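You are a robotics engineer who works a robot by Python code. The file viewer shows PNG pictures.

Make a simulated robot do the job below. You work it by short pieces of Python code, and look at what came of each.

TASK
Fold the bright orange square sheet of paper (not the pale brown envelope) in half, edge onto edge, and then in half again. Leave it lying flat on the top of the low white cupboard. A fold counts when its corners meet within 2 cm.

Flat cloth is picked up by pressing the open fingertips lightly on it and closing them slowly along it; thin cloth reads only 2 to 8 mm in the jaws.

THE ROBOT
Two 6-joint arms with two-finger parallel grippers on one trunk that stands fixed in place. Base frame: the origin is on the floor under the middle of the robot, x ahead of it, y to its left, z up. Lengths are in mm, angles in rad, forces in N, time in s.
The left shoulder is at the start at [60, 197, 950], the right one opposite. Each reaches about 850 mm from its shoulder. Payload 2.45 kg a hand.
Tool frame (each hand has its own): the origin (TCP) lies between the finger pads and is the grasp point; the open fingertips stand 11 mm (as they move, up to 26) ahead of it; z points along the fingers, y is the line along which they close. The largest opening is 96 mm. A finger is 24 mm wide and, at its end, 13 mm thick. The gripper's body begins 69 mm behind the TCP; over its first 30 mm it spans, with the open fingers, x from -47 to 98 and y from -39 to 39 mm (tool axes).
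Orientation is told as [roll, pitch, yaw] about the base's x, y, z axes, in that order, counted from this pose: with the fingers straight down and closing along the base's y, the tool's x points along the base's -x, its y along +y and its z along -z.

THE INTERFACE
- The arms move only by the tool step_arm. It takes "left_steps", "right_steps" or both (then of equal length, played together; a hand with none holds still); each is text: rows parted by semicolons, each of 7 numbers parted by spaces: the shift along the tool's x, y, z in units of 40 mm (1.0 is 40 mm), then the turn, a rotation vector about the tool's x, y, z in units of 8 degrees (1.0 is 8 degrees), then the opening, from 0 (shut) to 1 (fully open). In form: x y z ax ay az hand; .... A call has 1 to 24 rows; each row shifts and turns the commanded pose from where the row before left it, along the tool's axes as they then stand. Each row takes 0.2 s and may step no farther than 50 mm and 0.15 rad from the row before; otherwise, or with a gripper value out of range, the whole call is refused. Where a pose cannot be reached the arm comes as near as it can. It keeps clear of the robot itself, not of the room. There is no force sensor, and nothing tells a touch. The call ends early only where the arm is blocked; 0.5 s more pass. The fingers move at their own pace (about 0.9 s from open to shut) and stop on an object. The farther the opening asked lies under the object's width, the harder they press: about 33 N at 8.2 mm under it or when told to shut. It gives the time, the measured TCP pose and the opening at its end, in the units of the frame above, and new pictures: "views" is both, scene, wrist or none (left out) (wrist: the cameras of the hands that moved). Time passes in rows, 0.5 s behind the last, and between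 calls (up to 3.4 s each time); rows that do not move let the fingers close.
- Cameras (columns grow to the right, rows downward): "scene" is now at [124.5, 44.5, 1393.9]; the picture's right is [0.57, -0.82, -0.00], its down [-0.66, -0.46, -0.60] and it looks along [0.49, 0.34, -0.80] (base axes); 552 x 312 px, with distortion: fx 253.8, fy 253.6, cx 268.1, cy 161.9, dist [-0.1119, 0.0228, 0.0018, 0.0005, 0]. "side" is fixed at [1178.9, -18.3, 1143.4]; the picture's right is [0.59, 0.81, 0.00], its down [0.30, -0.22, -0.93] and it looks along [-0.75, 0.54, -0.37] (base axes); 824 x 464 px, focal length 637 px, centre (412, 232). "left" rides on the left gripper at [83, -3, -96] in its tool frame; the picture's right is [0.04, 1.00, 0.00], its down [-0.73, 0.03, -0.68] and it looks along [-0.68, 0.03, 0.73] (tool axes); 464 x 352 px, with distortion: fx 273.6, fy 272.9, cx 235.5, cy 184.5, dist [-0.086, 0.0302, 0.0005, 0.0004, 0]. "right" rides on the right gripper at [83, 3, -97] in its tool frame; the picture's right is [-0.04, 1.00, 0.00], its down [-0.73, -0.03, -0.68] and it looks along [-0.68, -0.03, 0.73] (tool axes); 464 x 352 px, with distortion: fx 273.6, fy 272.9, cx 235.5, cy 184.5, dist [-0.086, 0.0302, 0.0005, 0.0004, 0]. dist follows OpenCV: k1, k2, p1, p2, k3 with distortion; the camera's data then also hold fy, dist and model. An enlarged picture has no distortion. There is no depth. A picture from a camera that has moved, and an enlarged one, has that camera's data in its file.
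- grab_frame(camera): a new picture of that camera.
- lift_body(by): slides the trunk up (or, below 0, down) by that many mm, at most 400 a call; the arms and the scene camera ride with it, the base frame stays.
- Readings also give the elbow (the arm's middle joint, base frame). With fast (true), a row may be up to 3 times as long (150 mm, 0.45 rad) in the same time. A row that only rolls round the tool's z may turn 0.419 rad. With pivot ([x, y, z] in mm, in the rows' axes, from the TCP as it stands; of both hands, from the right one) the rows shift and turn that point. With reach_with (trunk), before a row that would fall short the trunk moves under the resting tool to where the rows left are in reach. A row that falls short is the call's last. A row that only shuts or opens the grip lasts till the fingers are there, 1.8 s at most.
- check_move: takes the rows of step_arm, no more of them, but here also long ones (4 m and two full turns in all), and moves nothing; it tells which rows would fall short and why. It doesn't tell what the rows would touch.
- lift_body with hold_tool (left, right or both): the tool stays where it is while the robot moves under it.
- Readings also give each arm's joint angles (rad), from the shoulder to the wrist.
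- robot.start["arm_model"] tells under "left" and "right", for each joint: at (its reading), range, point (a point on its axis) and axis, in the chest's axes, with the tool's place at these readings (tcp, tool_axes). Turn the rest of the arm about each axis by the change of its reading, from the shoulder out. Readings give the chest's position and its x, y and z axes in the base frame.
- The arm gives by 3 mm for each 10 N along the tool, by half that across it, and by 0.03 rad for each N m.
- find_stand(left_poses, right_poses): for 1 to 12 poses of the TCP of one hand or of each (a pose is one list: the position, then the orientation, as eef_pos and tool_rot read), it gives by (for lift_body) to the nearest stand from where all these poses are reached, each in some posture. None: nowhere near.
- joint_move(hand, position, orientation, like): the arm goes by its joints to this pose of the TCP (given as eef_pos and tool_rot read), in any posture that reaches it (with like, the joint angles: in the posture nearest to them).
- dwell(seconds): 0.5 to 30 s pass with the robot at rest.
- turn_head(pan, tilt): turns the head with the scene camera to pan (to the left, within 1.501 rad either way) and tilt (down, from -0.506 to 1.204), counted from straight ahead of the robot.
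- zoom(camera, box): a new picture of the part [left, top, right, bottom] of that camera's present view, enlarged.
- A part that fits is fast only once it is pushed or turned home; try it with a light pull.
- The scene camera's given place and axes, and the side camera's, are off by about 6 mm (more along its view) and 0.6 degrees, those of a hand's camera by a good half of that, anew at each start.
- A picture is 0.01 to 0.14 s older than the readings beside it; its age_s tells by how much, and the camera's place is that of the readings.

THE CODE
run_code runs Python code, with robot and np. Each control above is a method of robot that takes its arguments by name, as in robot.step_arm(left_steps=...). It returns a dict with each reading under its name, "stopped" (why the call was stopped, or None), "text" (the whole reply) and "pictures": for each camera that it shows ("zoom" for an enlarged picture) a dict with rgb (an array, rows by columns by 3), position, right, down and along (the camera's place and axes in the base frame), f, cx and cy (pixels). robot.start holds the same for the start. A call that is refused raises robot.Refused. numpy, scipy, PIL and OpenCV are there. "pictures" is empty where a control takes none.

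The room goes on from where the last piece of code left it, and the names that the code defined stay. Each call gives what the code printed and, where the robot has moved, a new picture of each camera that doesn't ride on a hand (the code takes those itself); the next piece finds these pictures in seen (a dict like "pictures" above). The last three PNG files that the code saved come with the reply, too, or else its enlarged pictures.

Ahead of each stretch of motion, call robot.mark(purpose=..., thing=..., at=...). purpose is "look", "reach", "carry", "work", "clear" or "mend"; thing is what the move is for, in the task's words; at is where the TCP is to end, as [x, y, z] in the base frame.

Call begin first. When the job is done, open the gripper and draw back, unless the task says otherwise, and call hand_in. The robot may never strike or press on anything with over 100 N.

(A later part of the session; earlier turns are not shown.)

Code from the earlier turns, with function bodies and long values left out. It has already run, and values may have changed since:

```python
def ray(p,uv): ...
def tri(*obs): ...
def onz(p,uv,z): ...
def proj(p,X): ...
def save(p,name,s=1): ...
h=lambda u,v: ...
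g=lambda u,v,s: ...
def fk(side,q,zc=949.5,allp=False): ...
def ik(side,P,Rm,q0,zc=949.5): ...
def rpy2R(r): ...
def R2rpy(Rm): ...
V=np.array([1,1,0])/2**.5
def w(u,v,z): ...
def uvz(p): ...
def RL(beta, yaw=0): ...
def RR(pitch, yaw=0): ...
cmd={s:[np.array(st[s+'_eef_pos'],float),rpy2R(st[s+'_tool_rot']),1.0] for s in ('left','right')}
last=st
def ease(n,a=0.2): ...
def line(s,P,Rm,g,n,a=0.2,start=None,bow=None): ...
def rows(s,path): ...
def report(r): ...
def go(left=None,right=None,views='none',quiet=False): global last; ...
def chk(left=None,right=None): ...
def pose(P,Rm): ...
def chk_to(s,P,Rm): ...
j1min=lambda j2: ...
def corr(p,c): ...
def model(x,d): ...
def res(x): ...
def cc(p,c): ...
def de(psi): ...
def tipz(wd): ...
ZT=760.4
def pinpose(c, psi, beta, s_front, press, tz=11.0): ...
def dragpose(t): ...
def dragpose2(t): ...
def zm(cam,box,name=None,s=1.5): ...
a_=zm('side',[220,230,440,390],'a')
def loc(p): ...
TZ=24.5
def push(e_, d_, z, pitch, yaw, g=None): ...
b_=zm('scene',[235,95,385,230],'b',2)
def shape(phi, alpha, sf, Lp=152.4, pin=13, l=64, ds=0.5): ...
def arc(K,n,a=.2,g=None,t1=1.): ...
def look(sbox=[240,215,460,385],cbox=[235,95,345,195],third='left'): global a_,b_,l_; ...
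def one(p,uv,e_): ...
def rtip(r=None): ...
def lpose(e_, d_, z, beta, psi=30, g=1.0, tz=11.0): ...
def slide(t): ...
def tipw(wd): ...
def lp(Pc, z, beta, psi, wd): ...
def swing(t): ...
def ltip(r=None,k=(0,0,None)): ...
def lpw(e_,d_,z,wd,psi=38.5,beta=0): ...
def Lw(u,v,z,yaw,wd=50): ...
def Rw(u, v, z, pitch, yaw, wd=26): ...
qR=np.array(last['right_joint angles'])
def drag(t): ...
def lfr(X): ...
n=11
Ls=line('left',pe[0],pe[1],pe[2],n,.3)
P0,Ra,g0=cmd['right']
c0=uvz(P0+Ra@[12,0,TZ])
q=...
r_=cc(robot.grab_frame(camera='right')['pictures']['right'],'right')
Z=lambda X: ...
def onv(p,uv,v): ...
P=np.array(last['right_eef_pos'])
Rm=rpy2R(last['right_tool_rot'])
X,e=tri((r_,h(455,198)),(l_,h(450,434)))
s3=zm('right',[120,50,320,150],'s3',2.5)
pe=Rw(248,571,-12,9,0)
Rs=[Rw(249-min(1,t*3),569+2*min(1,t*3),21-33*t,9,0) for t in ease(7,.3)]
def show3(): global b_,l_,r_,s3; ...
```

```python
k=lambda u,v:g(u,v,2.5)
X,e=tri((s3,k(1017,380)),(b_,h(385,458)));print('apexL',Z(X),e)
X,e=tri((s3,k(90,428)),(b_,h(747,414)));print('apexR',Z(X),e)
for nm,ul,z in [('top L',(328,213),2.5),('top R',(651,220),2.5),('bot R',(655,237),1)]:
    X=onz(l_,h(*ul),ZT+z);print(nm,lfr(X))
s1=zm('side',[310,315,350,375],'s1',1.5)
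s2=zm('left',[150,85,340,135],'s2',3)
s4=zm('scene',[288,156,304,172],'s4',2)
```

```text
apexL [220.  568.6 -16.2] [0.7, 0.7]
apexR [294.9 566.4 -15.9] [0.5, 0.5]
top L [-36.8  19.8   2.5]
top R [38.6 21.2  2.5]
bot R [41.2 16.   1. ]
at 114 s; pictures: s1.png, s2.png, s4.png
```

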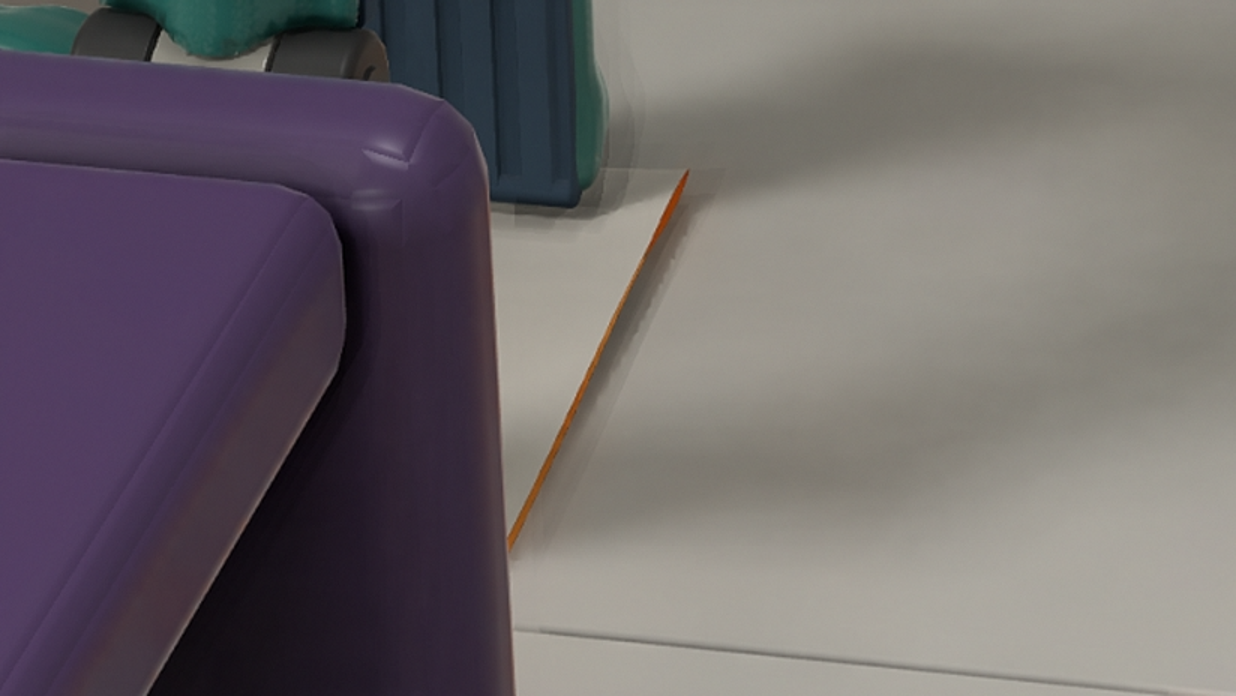

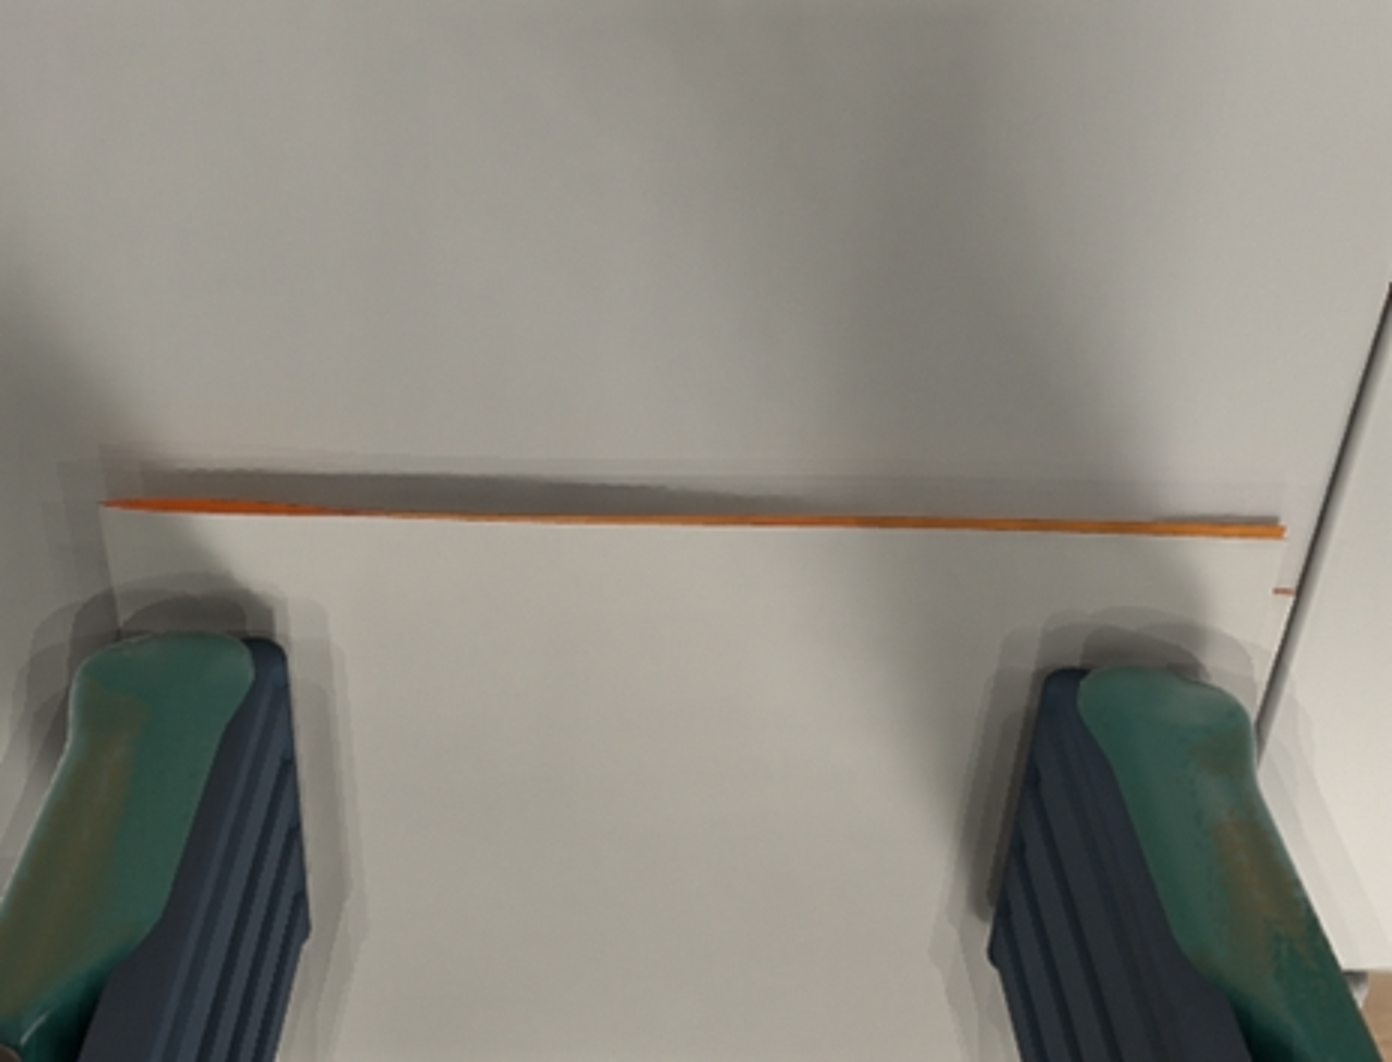

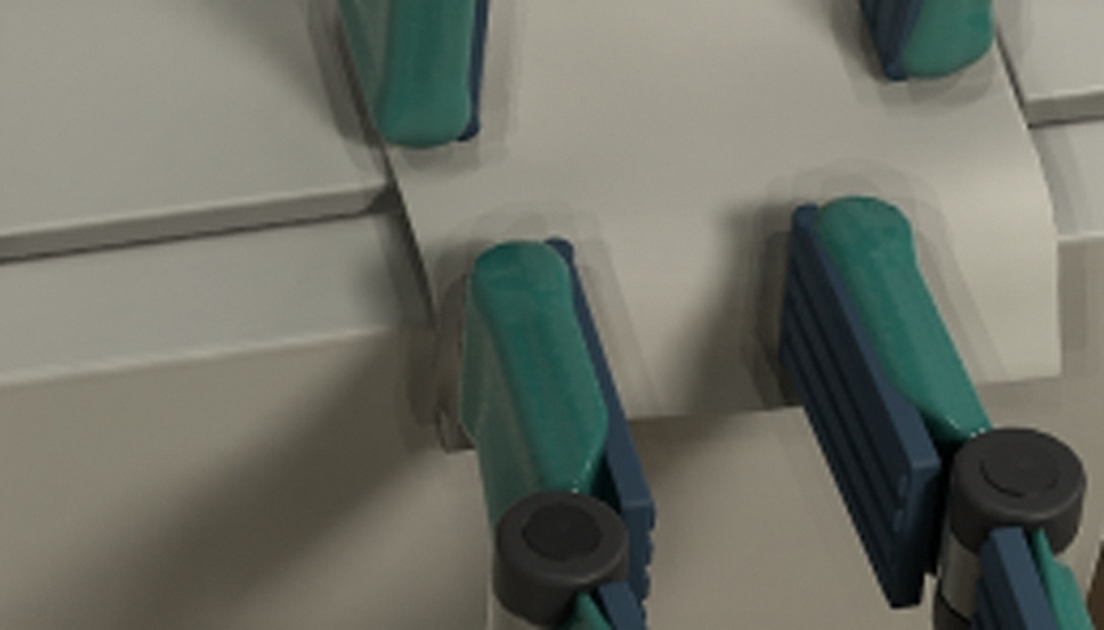

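```python
pe=Rw(249,565,22,9,0)
robot.mark(purpose='mend',thing='folded orange sheet: let the nose spring back',at=[float(x) for x in pe[0]])
Rs=[Rw(248+t,571-6*t,-12+34*t,9,0) for t in ease(5,.3)]
go(right=Rs)
b_=zm('scene',[280,140,325,180],'b',2)
l_=cc(robot.grab_frame(camera='left')['pictures']['left'],'left');save(l_,'l.png',2)
s3=zm('right',[120,35,320,150],'s3',2.5)
```

```text
left uvz [255.48 613.98 785.5 ] meas-cmd [ 0.48 -0.52  0.53] rot err [0.06 0.   0.11] w 49.9 q [0.058, 0.909, 0.0, 1.148, -0.396, 1.096, -2.222]
right uvz [248.62 541.36 799.2 ] meas-cmd [-0.38 -1.32  1.12] rot err [-0.44 -0.14 -0.13] w 26.0 q [-0.518, 1.203, 0.0, 1.812, -0.202, -1.044, -0.243]
t 115.0 stopped None chest [-0.9, -0.8, 949.5]
at 115 s; pictures: scene, side, b.png, l.png, s3.png
```

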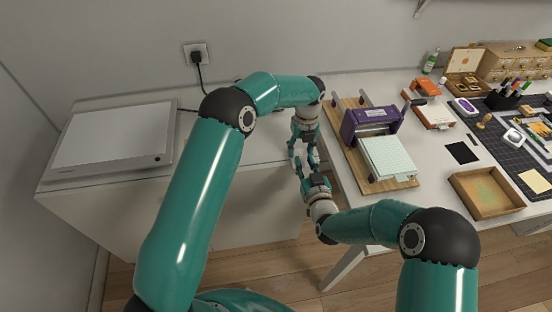

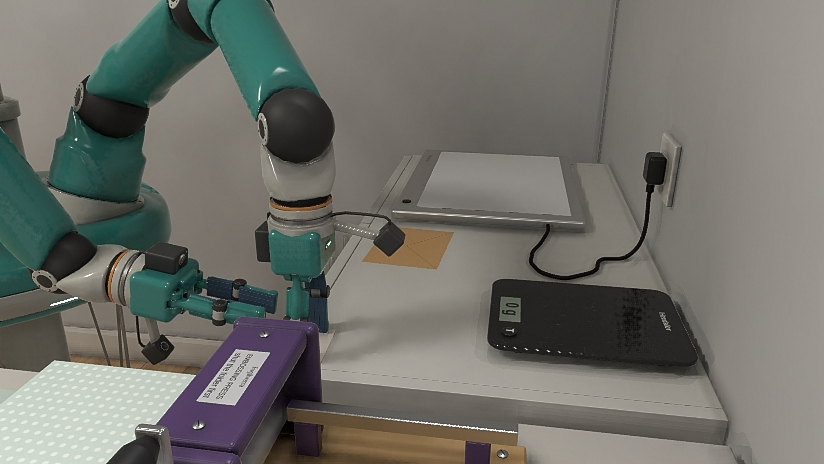

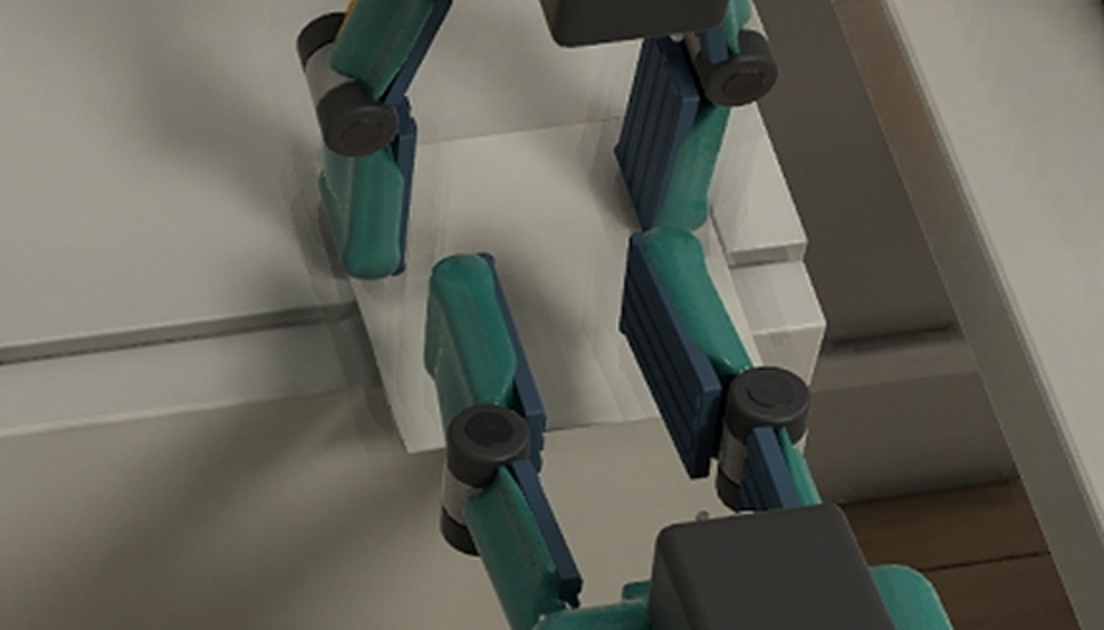

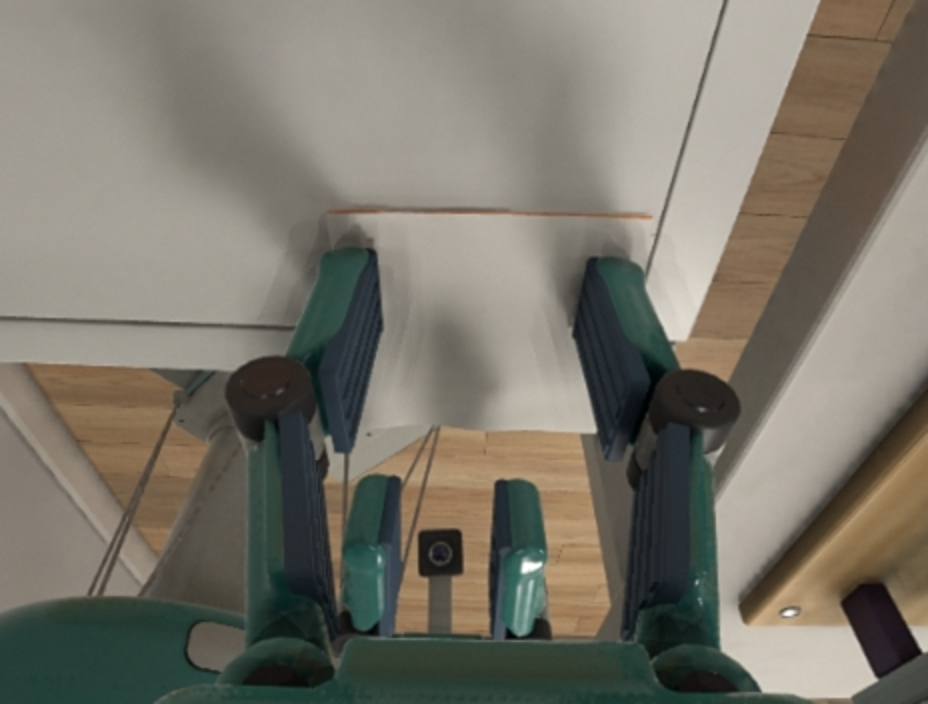

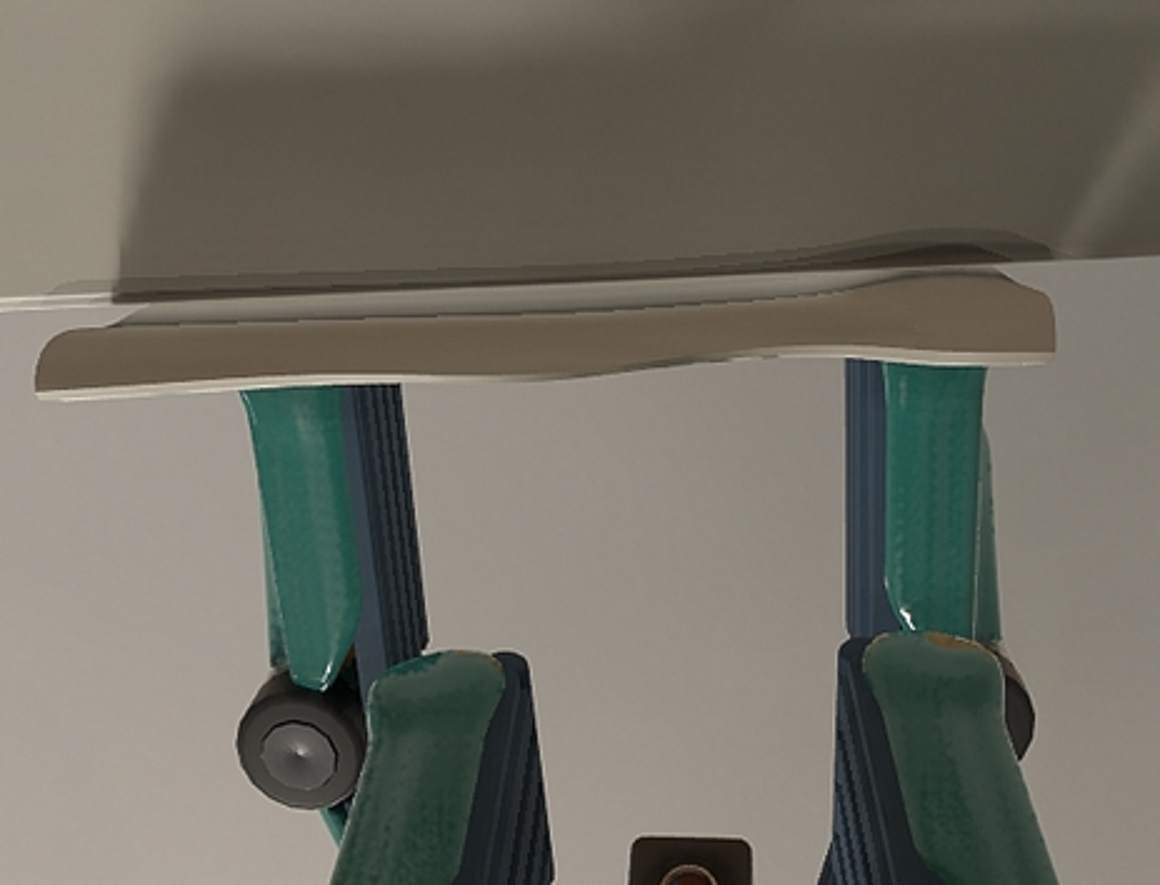

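```python
X,e=tri((s3,k(1055,360)),(b_,h(408,452)));print('apexL',Z(X),e)
def onu(p,uv,u):
    o,d=ray(p,uv);Uv=w(1,0,0);t=(u-o@Uv)/(d@Uv);return o+t*d
print('apexR',Z(onv(s3,k(37,396),559.5)))
s4=zm('scene',[288,156,304,172],'s4',2)
s5=zm('right',[270,55,320,95],'s5',2)
```

```text
apexL [220.4 557.7   0.4] [0.3, 0.3]
apexR [296.8 559.5   0.4]
at 115 s; pictures: s4.png, s5.png
```

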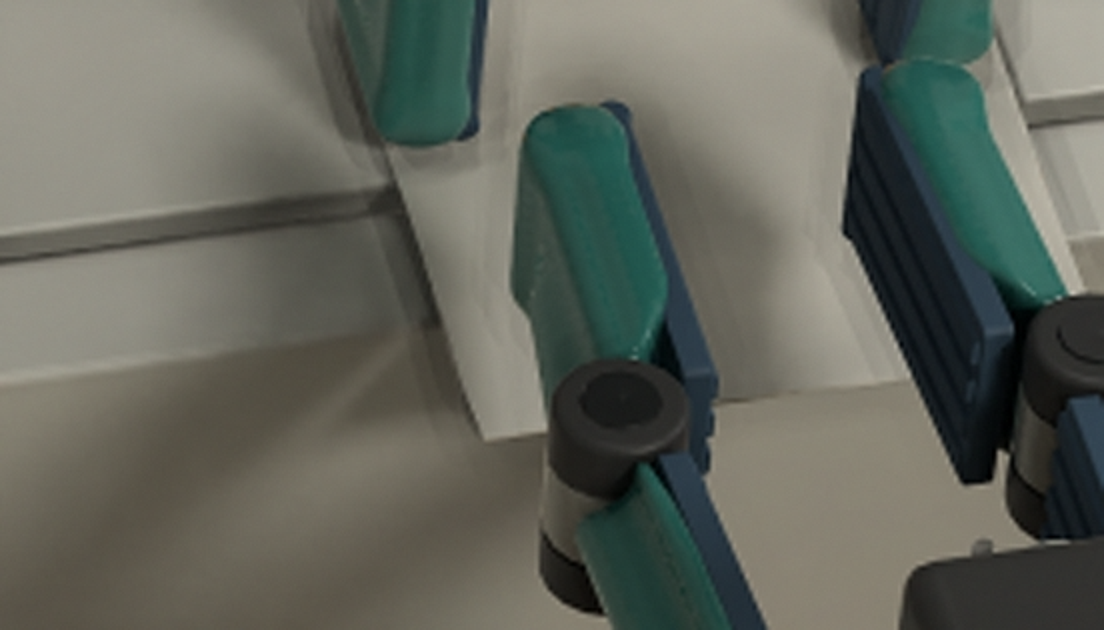

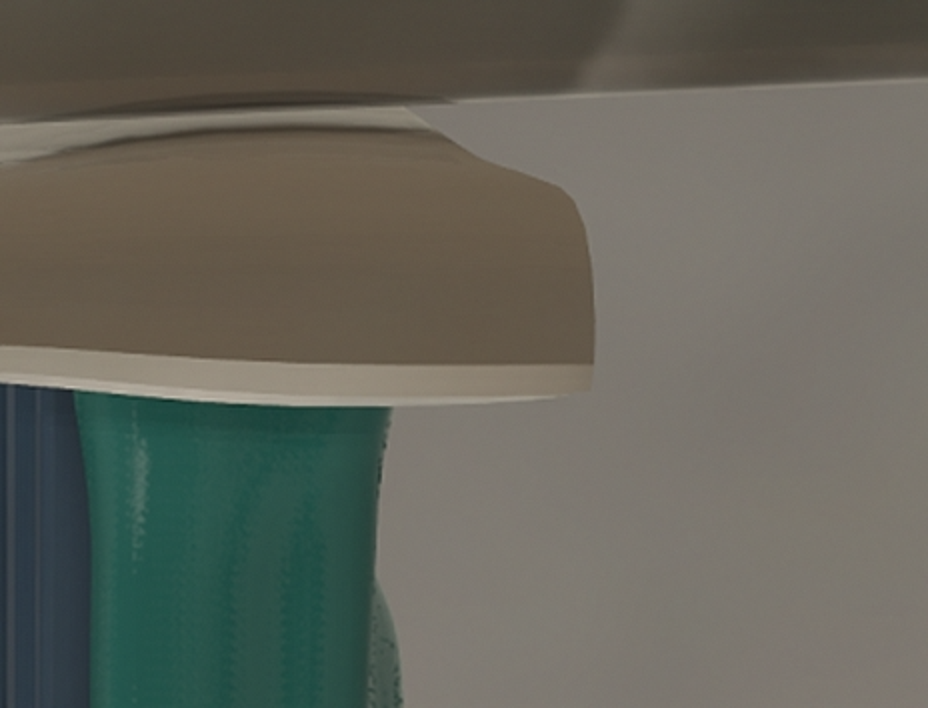

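```python
pe=Lw(222,682,-2,0.3)
robot.mark(purpose='carry',thing='folded orange sheet: slide it back onto the cupboard top',at=[float(x) for x in pe[0]])
Ls=[Lw(255+(222-255)*t**1.5,614.5+(682-614.5)*t,-2,0.3) for t in ease(8,.35)]
go(left=Ls)
look(sbox=[280,270,420,375],cbox=[270,120,325,170])
```

```text
left uvz [221.61 680.24 785.9 ] meas-cmd [-0.39 -1.76  1.43] rot err [-0.06 -0.    0.11] w 49.9 q [0.173, 1.012, 0.0, 0.848, -0.363, 1.241, -2.407]
right uvz [248.55 541.43 799.2 ] meas-cmd [-0.45 -1.25  1.12] rot err [-0.27 -0.16 -0.07] w 26.0 q [-0.518, 1.203, 0.0, 1.812, -0.204, -1.044, -0.243]
t 116.9 stopped None chest [-1.1, -0.9, 949.5]
at 117 s; pictures: scene, side, a.png, b.png, l.png
```

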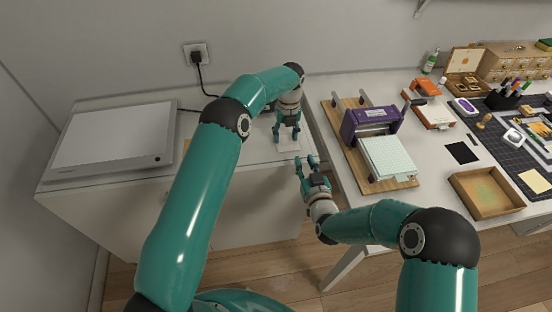

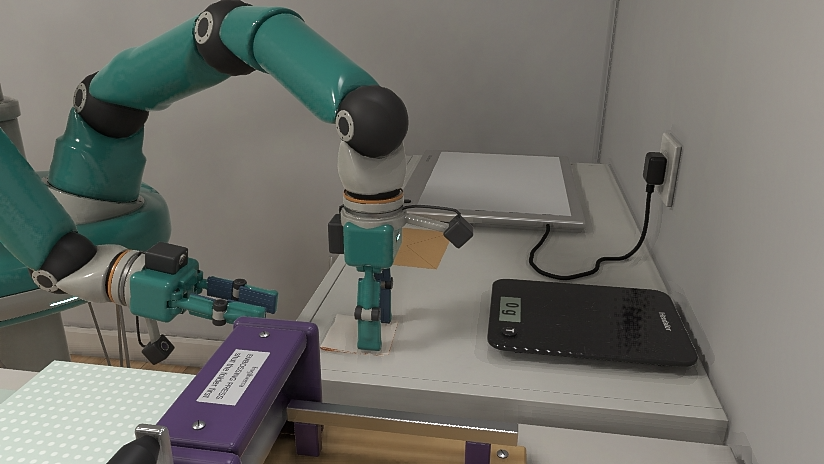

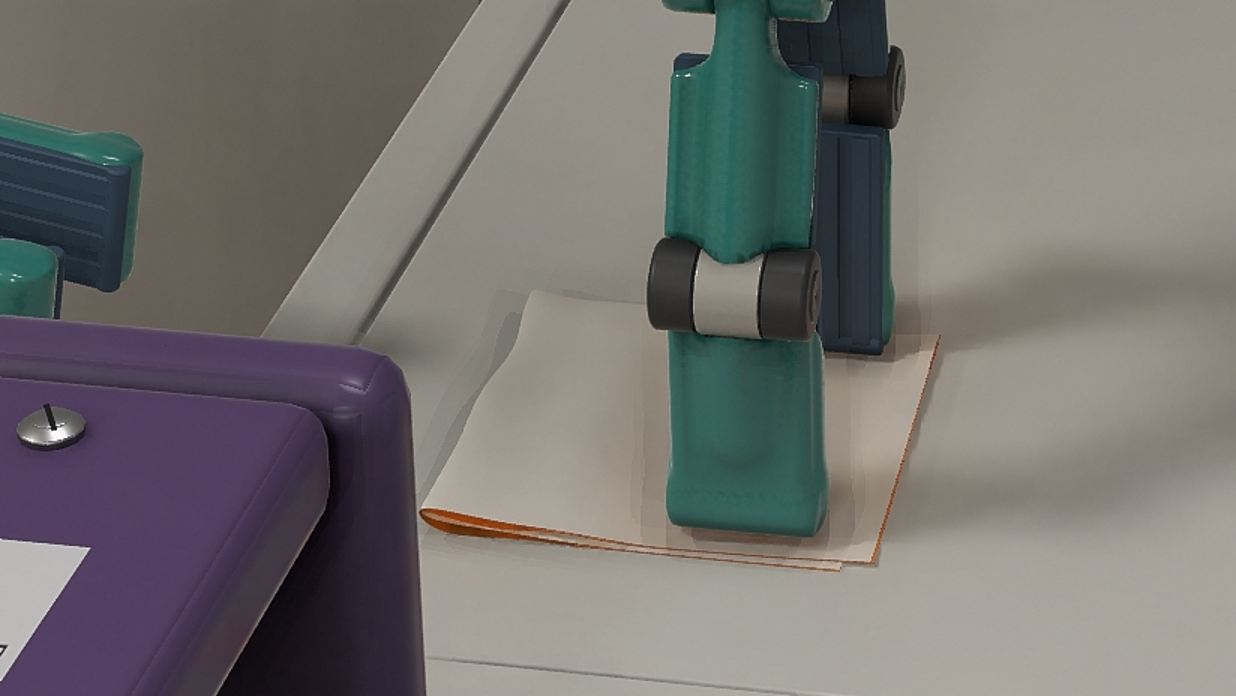

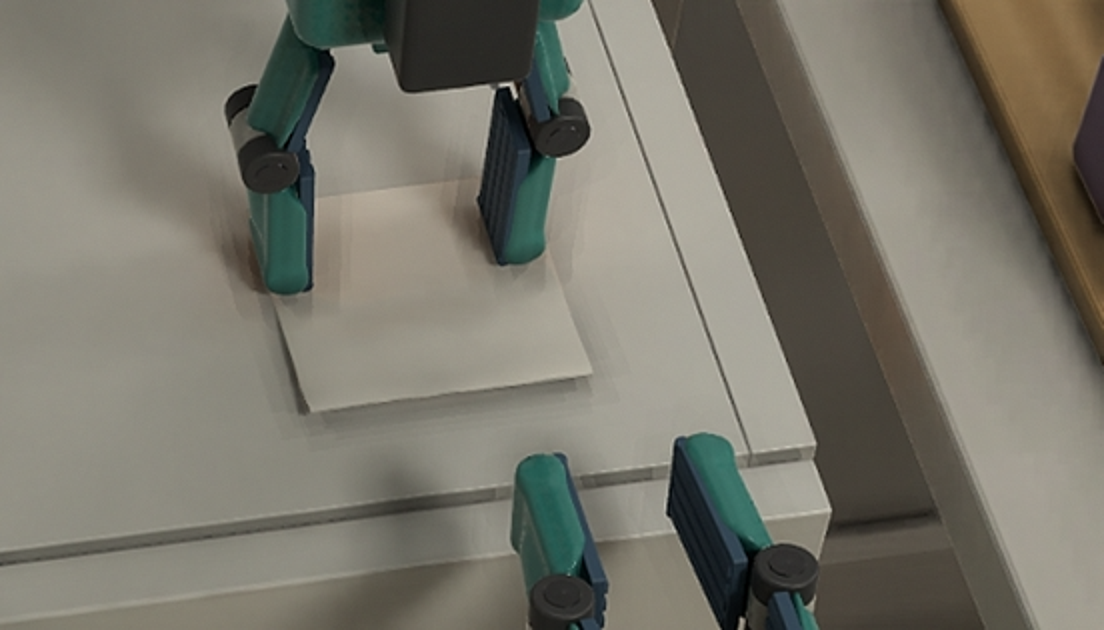

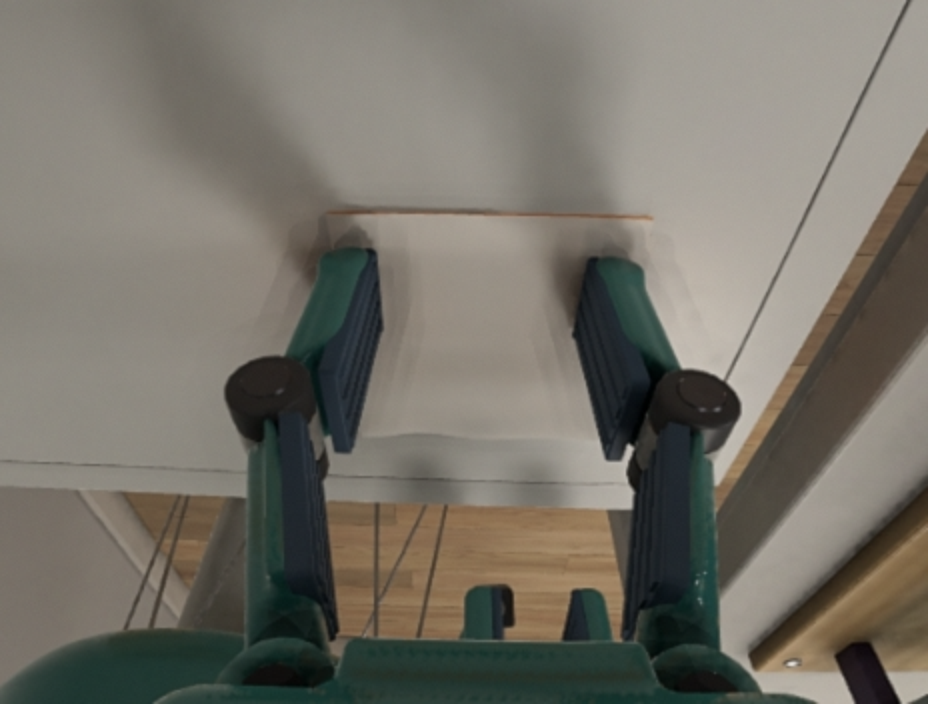

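```python
pe=Lw(220,678,50,0.3,56)
robot.mark(purpose='clear',thing='folded orange sheet',at=[float(x) for x in pe[0]])
go(left=line('left',pe[0],pe[1],pe[2],5,.4))
look(sbox=[305,295,415,370],cbox=[270,125,310,160])
```

```text
left uvz [220.33 676.84 836.9 ] meas-cmd [ 0.33 -1.16  1.42] rot err [-0.23  0.11  0.28] w 55.7 q [0.14, 0.949, 0.0, 0.813, -0.354, 1.346, -2.412]
right uvz [248.62 541.64 799.  ] meas-cmd [-0.38 -1.04  0.92] rot err [-0.27 -0.16 -0.07] w 26.0 q [-0.518, 1.203, 0.0, 1.812, -0.204, -1.044, -0.243]
t 118.2 stopped None chest [-0.8, -0.8, 949.5]
at 118 s; pictures: scene, side, a.png, b.png, l.png
```

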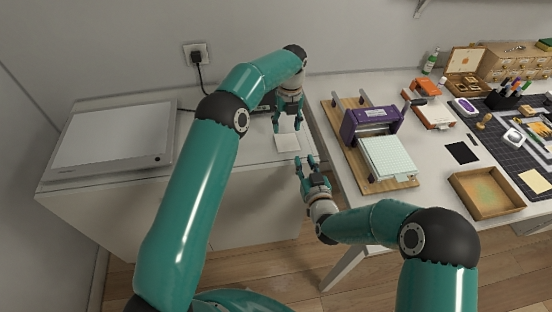

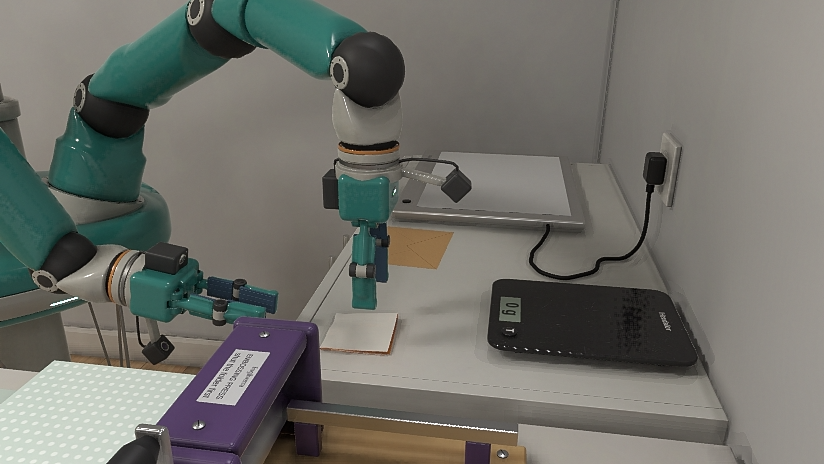

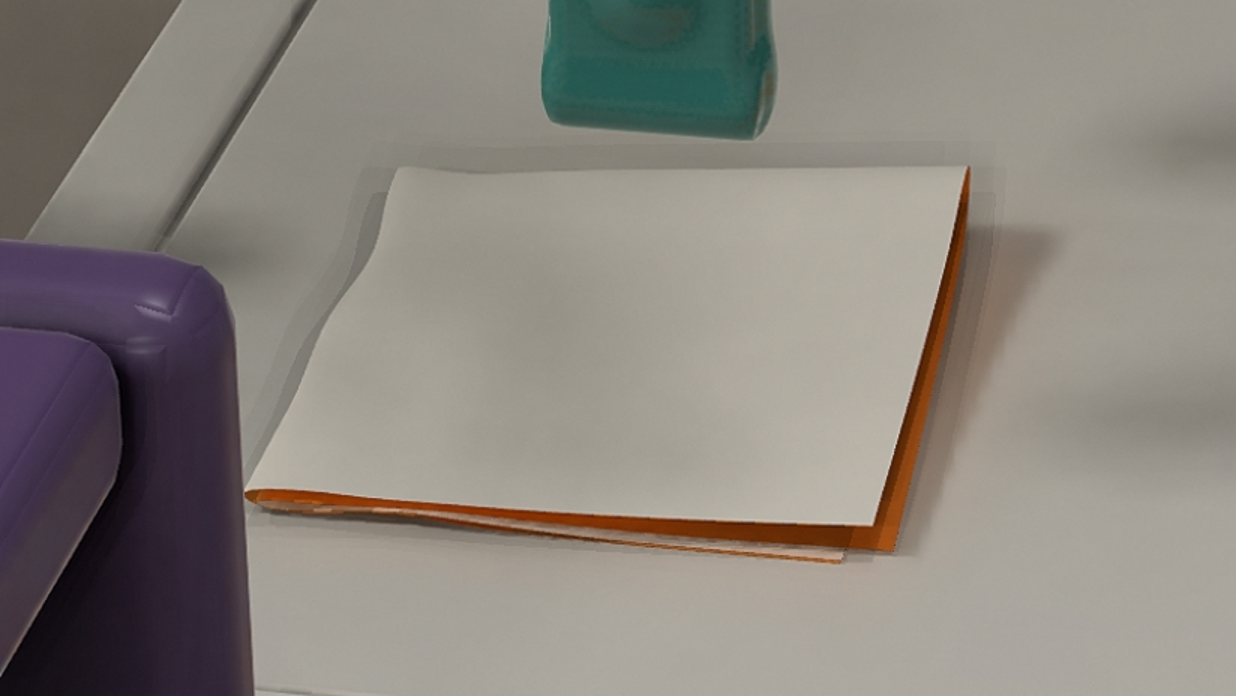

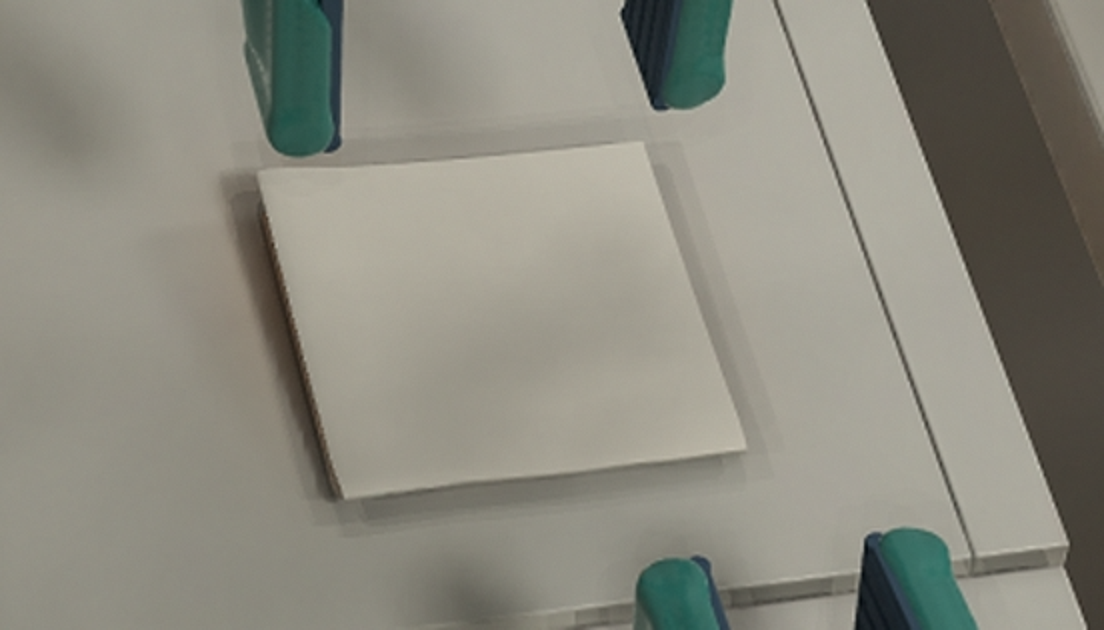

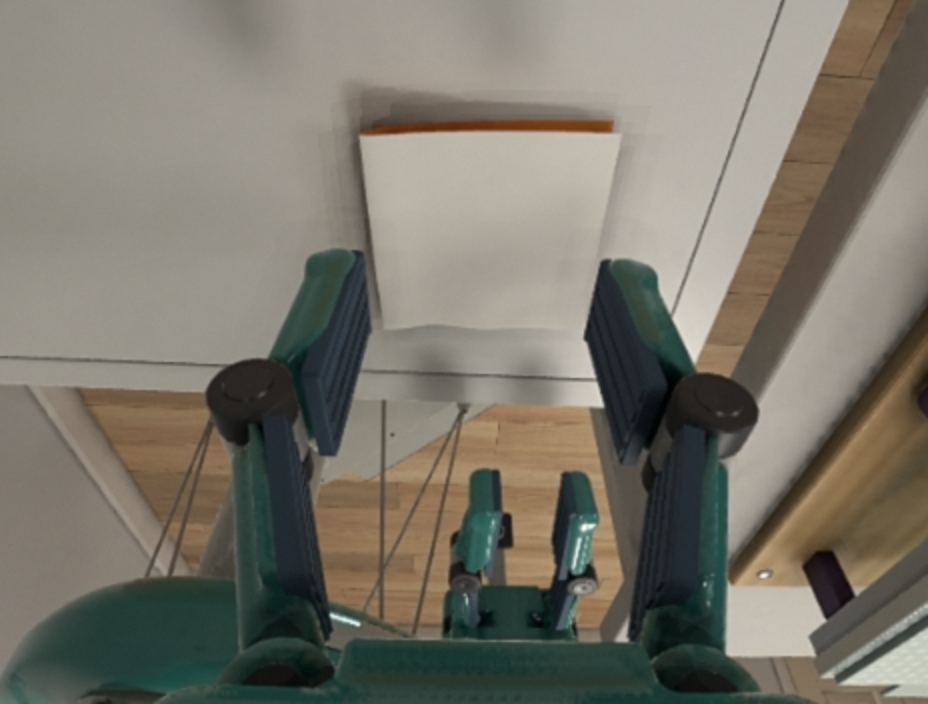

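```python
G=lambda u,v:g(u,v,1.5)
for nm,ua,ub,ul in [('end top L',(968,166),(258,171),(360,134)),('top R',(874,526),(644,142),(620,133)),('apexL',(398,169),(343,499),(386,330)),('apexR',(245,494),(747,448),None),('inner top R',(895,551),None,(613,121))]:
    obs=[(a_,G(*ua))]+([(b_,h(*ub))] if ub else [])+([(l_,h(*ul))] if ul else [])
    X,e=tri(*obs);print(nm,Z(X),e)
    if ub and ul: X,e=tri(*obs[:2]);print('    side+scene',Z(X),e)
print('bottom R',Z(onz(a_,G(840,563),ZT+0.7)))
print('bottom L',Z(onz(b_,h(258,209),ZT+1.5)))
s4=zm('scene',[274,132,290,156],'s4',2)
```

```text
end top L [184.3 699.5  12. ] [0.2, 0.2, 0.3]
    side+scene [184.5 699.3  12.1] [0.1, 0.1]
top R [259.6 701.4   5.1] [0.4, 0.6, 0.4]
    side+scene [259.9 701.5   5.2] [0.5, 0.5]
apexL [186.1 623.9   5.6] [0.3, 0.3, 0.4]
    side+scene [185.9 624.    5.4] [0.2, 0.2]
apexR [261.2 625.8   2.6] [0.2, 0.2]
inner top R [257.4 703.7   1. ] [0.2, 0.2]
bottom R [260.8 698.    0.7]
bottom L [184.8 699.4   1.5]
at 118 s; pictures: s4.png
```

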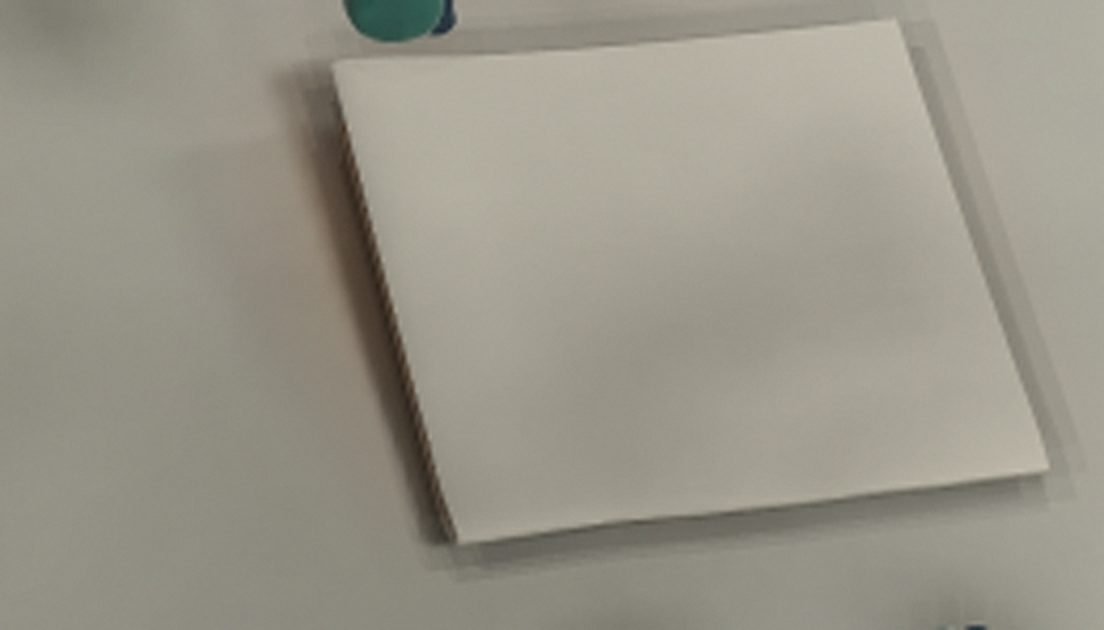

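```python
PL=w(150,650,ZT+185);PR=w(275,485,ZT+105)
Ls=line('left',PL,cmd['left'][1],1.0,7,.35)
Rs=line('right',PR,RR(14,6),1.0,7,.35)
chk(left=Ls,right=Rs)
robot.mark(purpose='clear',thing='folded orange sheet',at=[float(x) for x in PL])
go(left=Ls,right=Rs)
look(sbox=[305,295,415,370],cbox=[270,125,310,160])
```

```text
every row is in reach
left uvz [150.61 650.26 945.7 ] meas-cmd [0.61 0.26 0.3 ] rot err [ 0.   -0.06  0.23] w 93.6 q [0.14, 0.62, 0.0, 1.051, -0.349, 1.429, -2.445]
right uvz [274.99 484.58 869.1 ] meas-cmd [-0.01 -0.42  3.7 ] rot err [-0.04  0.11  0.15] w 95.8 q [-0.435, 0.885, 0.0, 2.046, -0.421, -0.867, -0.15]
t 120.0 stopped None chest [-0.8, -0.9, 949.5]
at 120 s; pictures: scene, side, a.png, b.png, l.png
```

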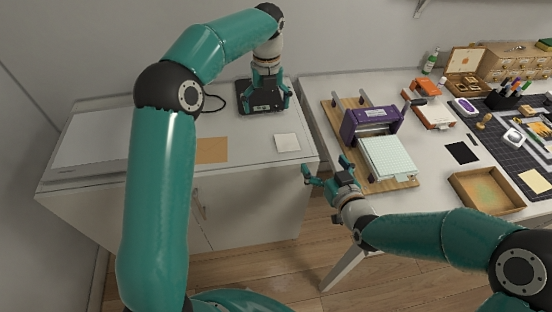

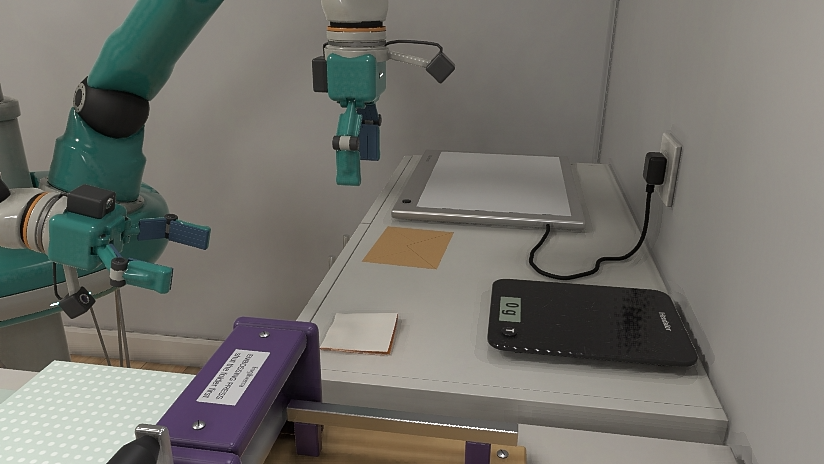

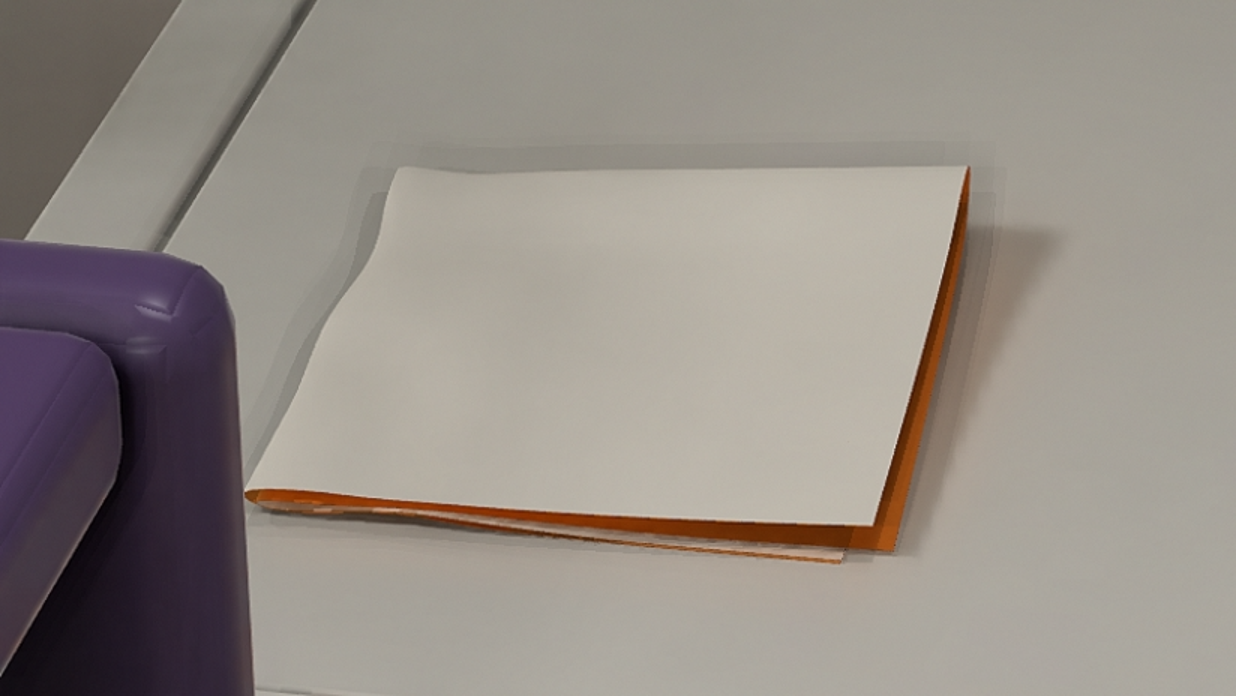

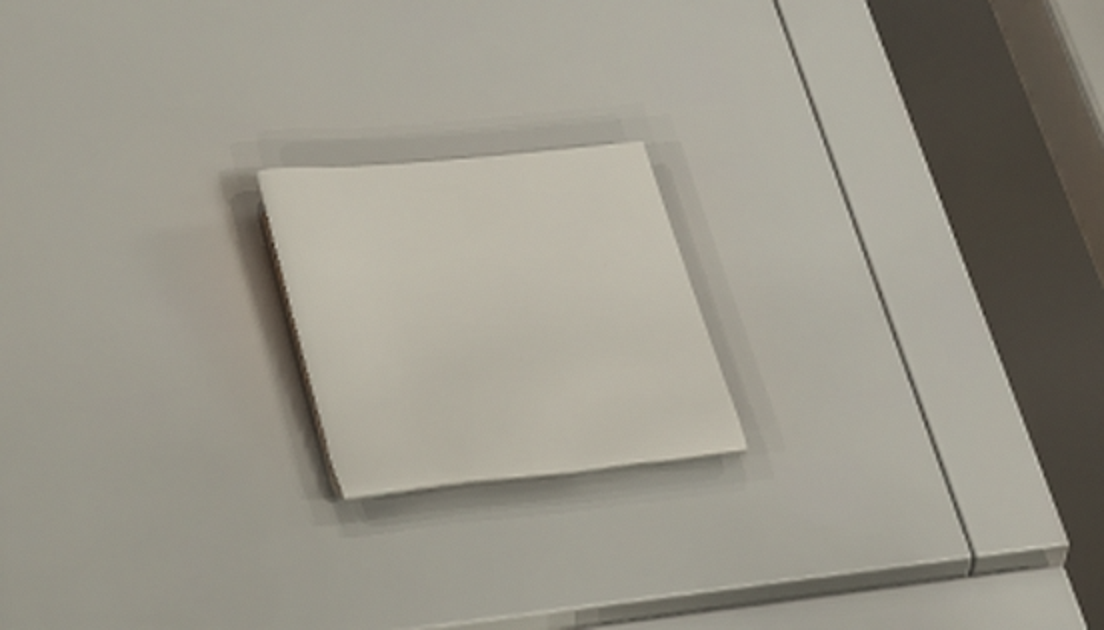

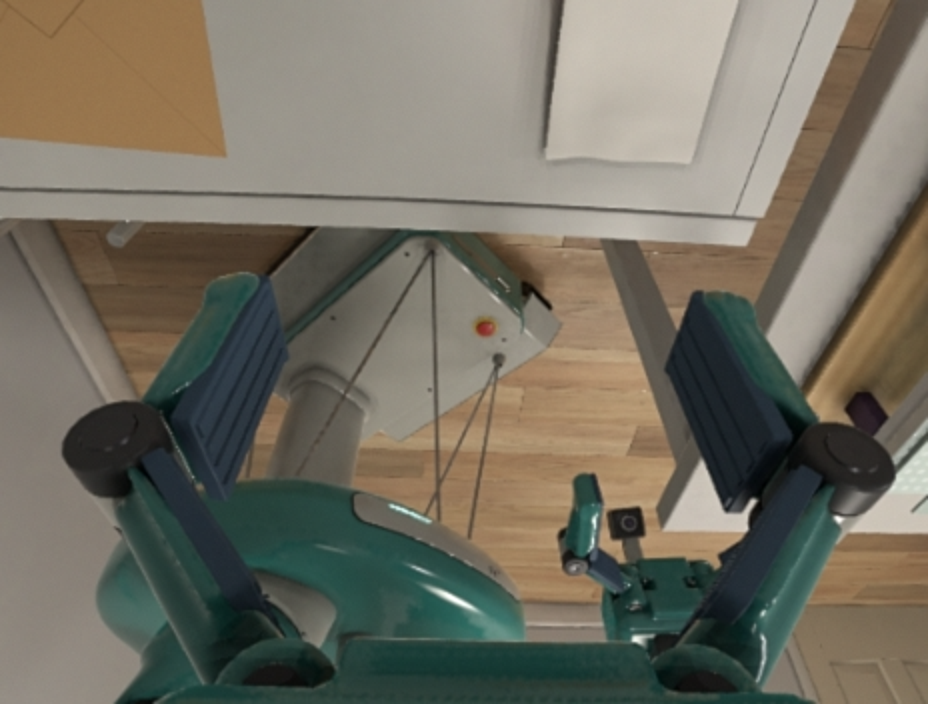

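```python
from PIL import Image
A=robot.start['pictures']['side']['rgb'];B=robot.grab_frame(camera='side')['pictures']['side']['rgb']
Image.fromarray(np.vstack([A,B]).astype('uint8')).save('cmp.png')
```

```text
at 120 s; pictures: cmp.png
```

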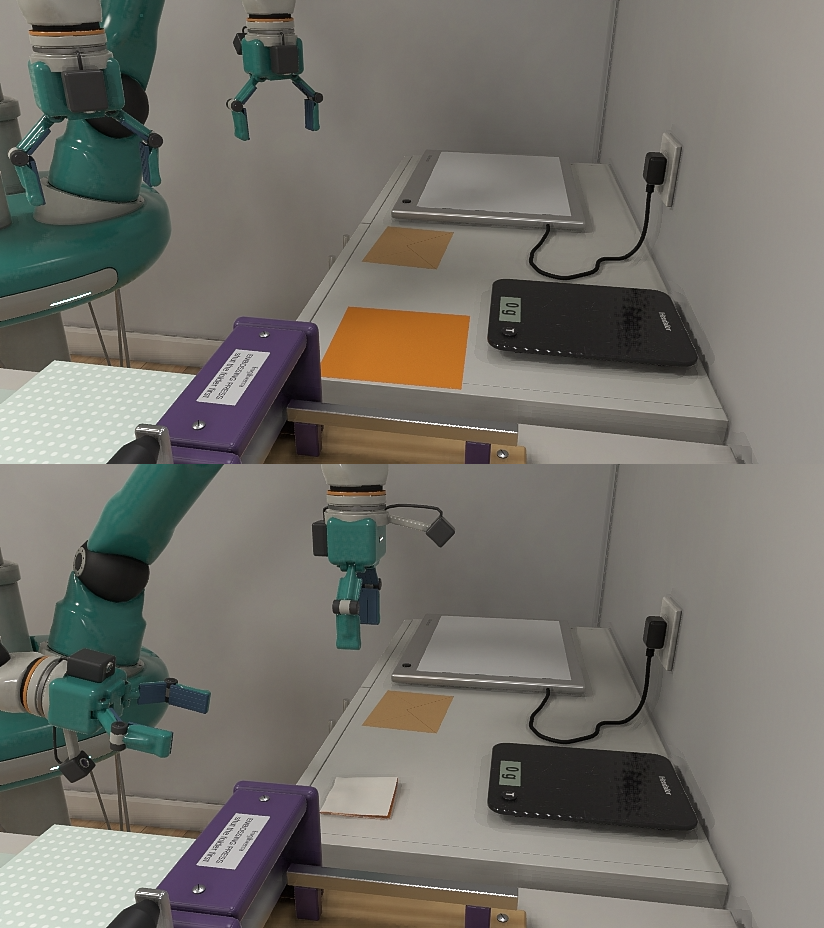

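Request:
hand_in()

```text
Handed in.
```

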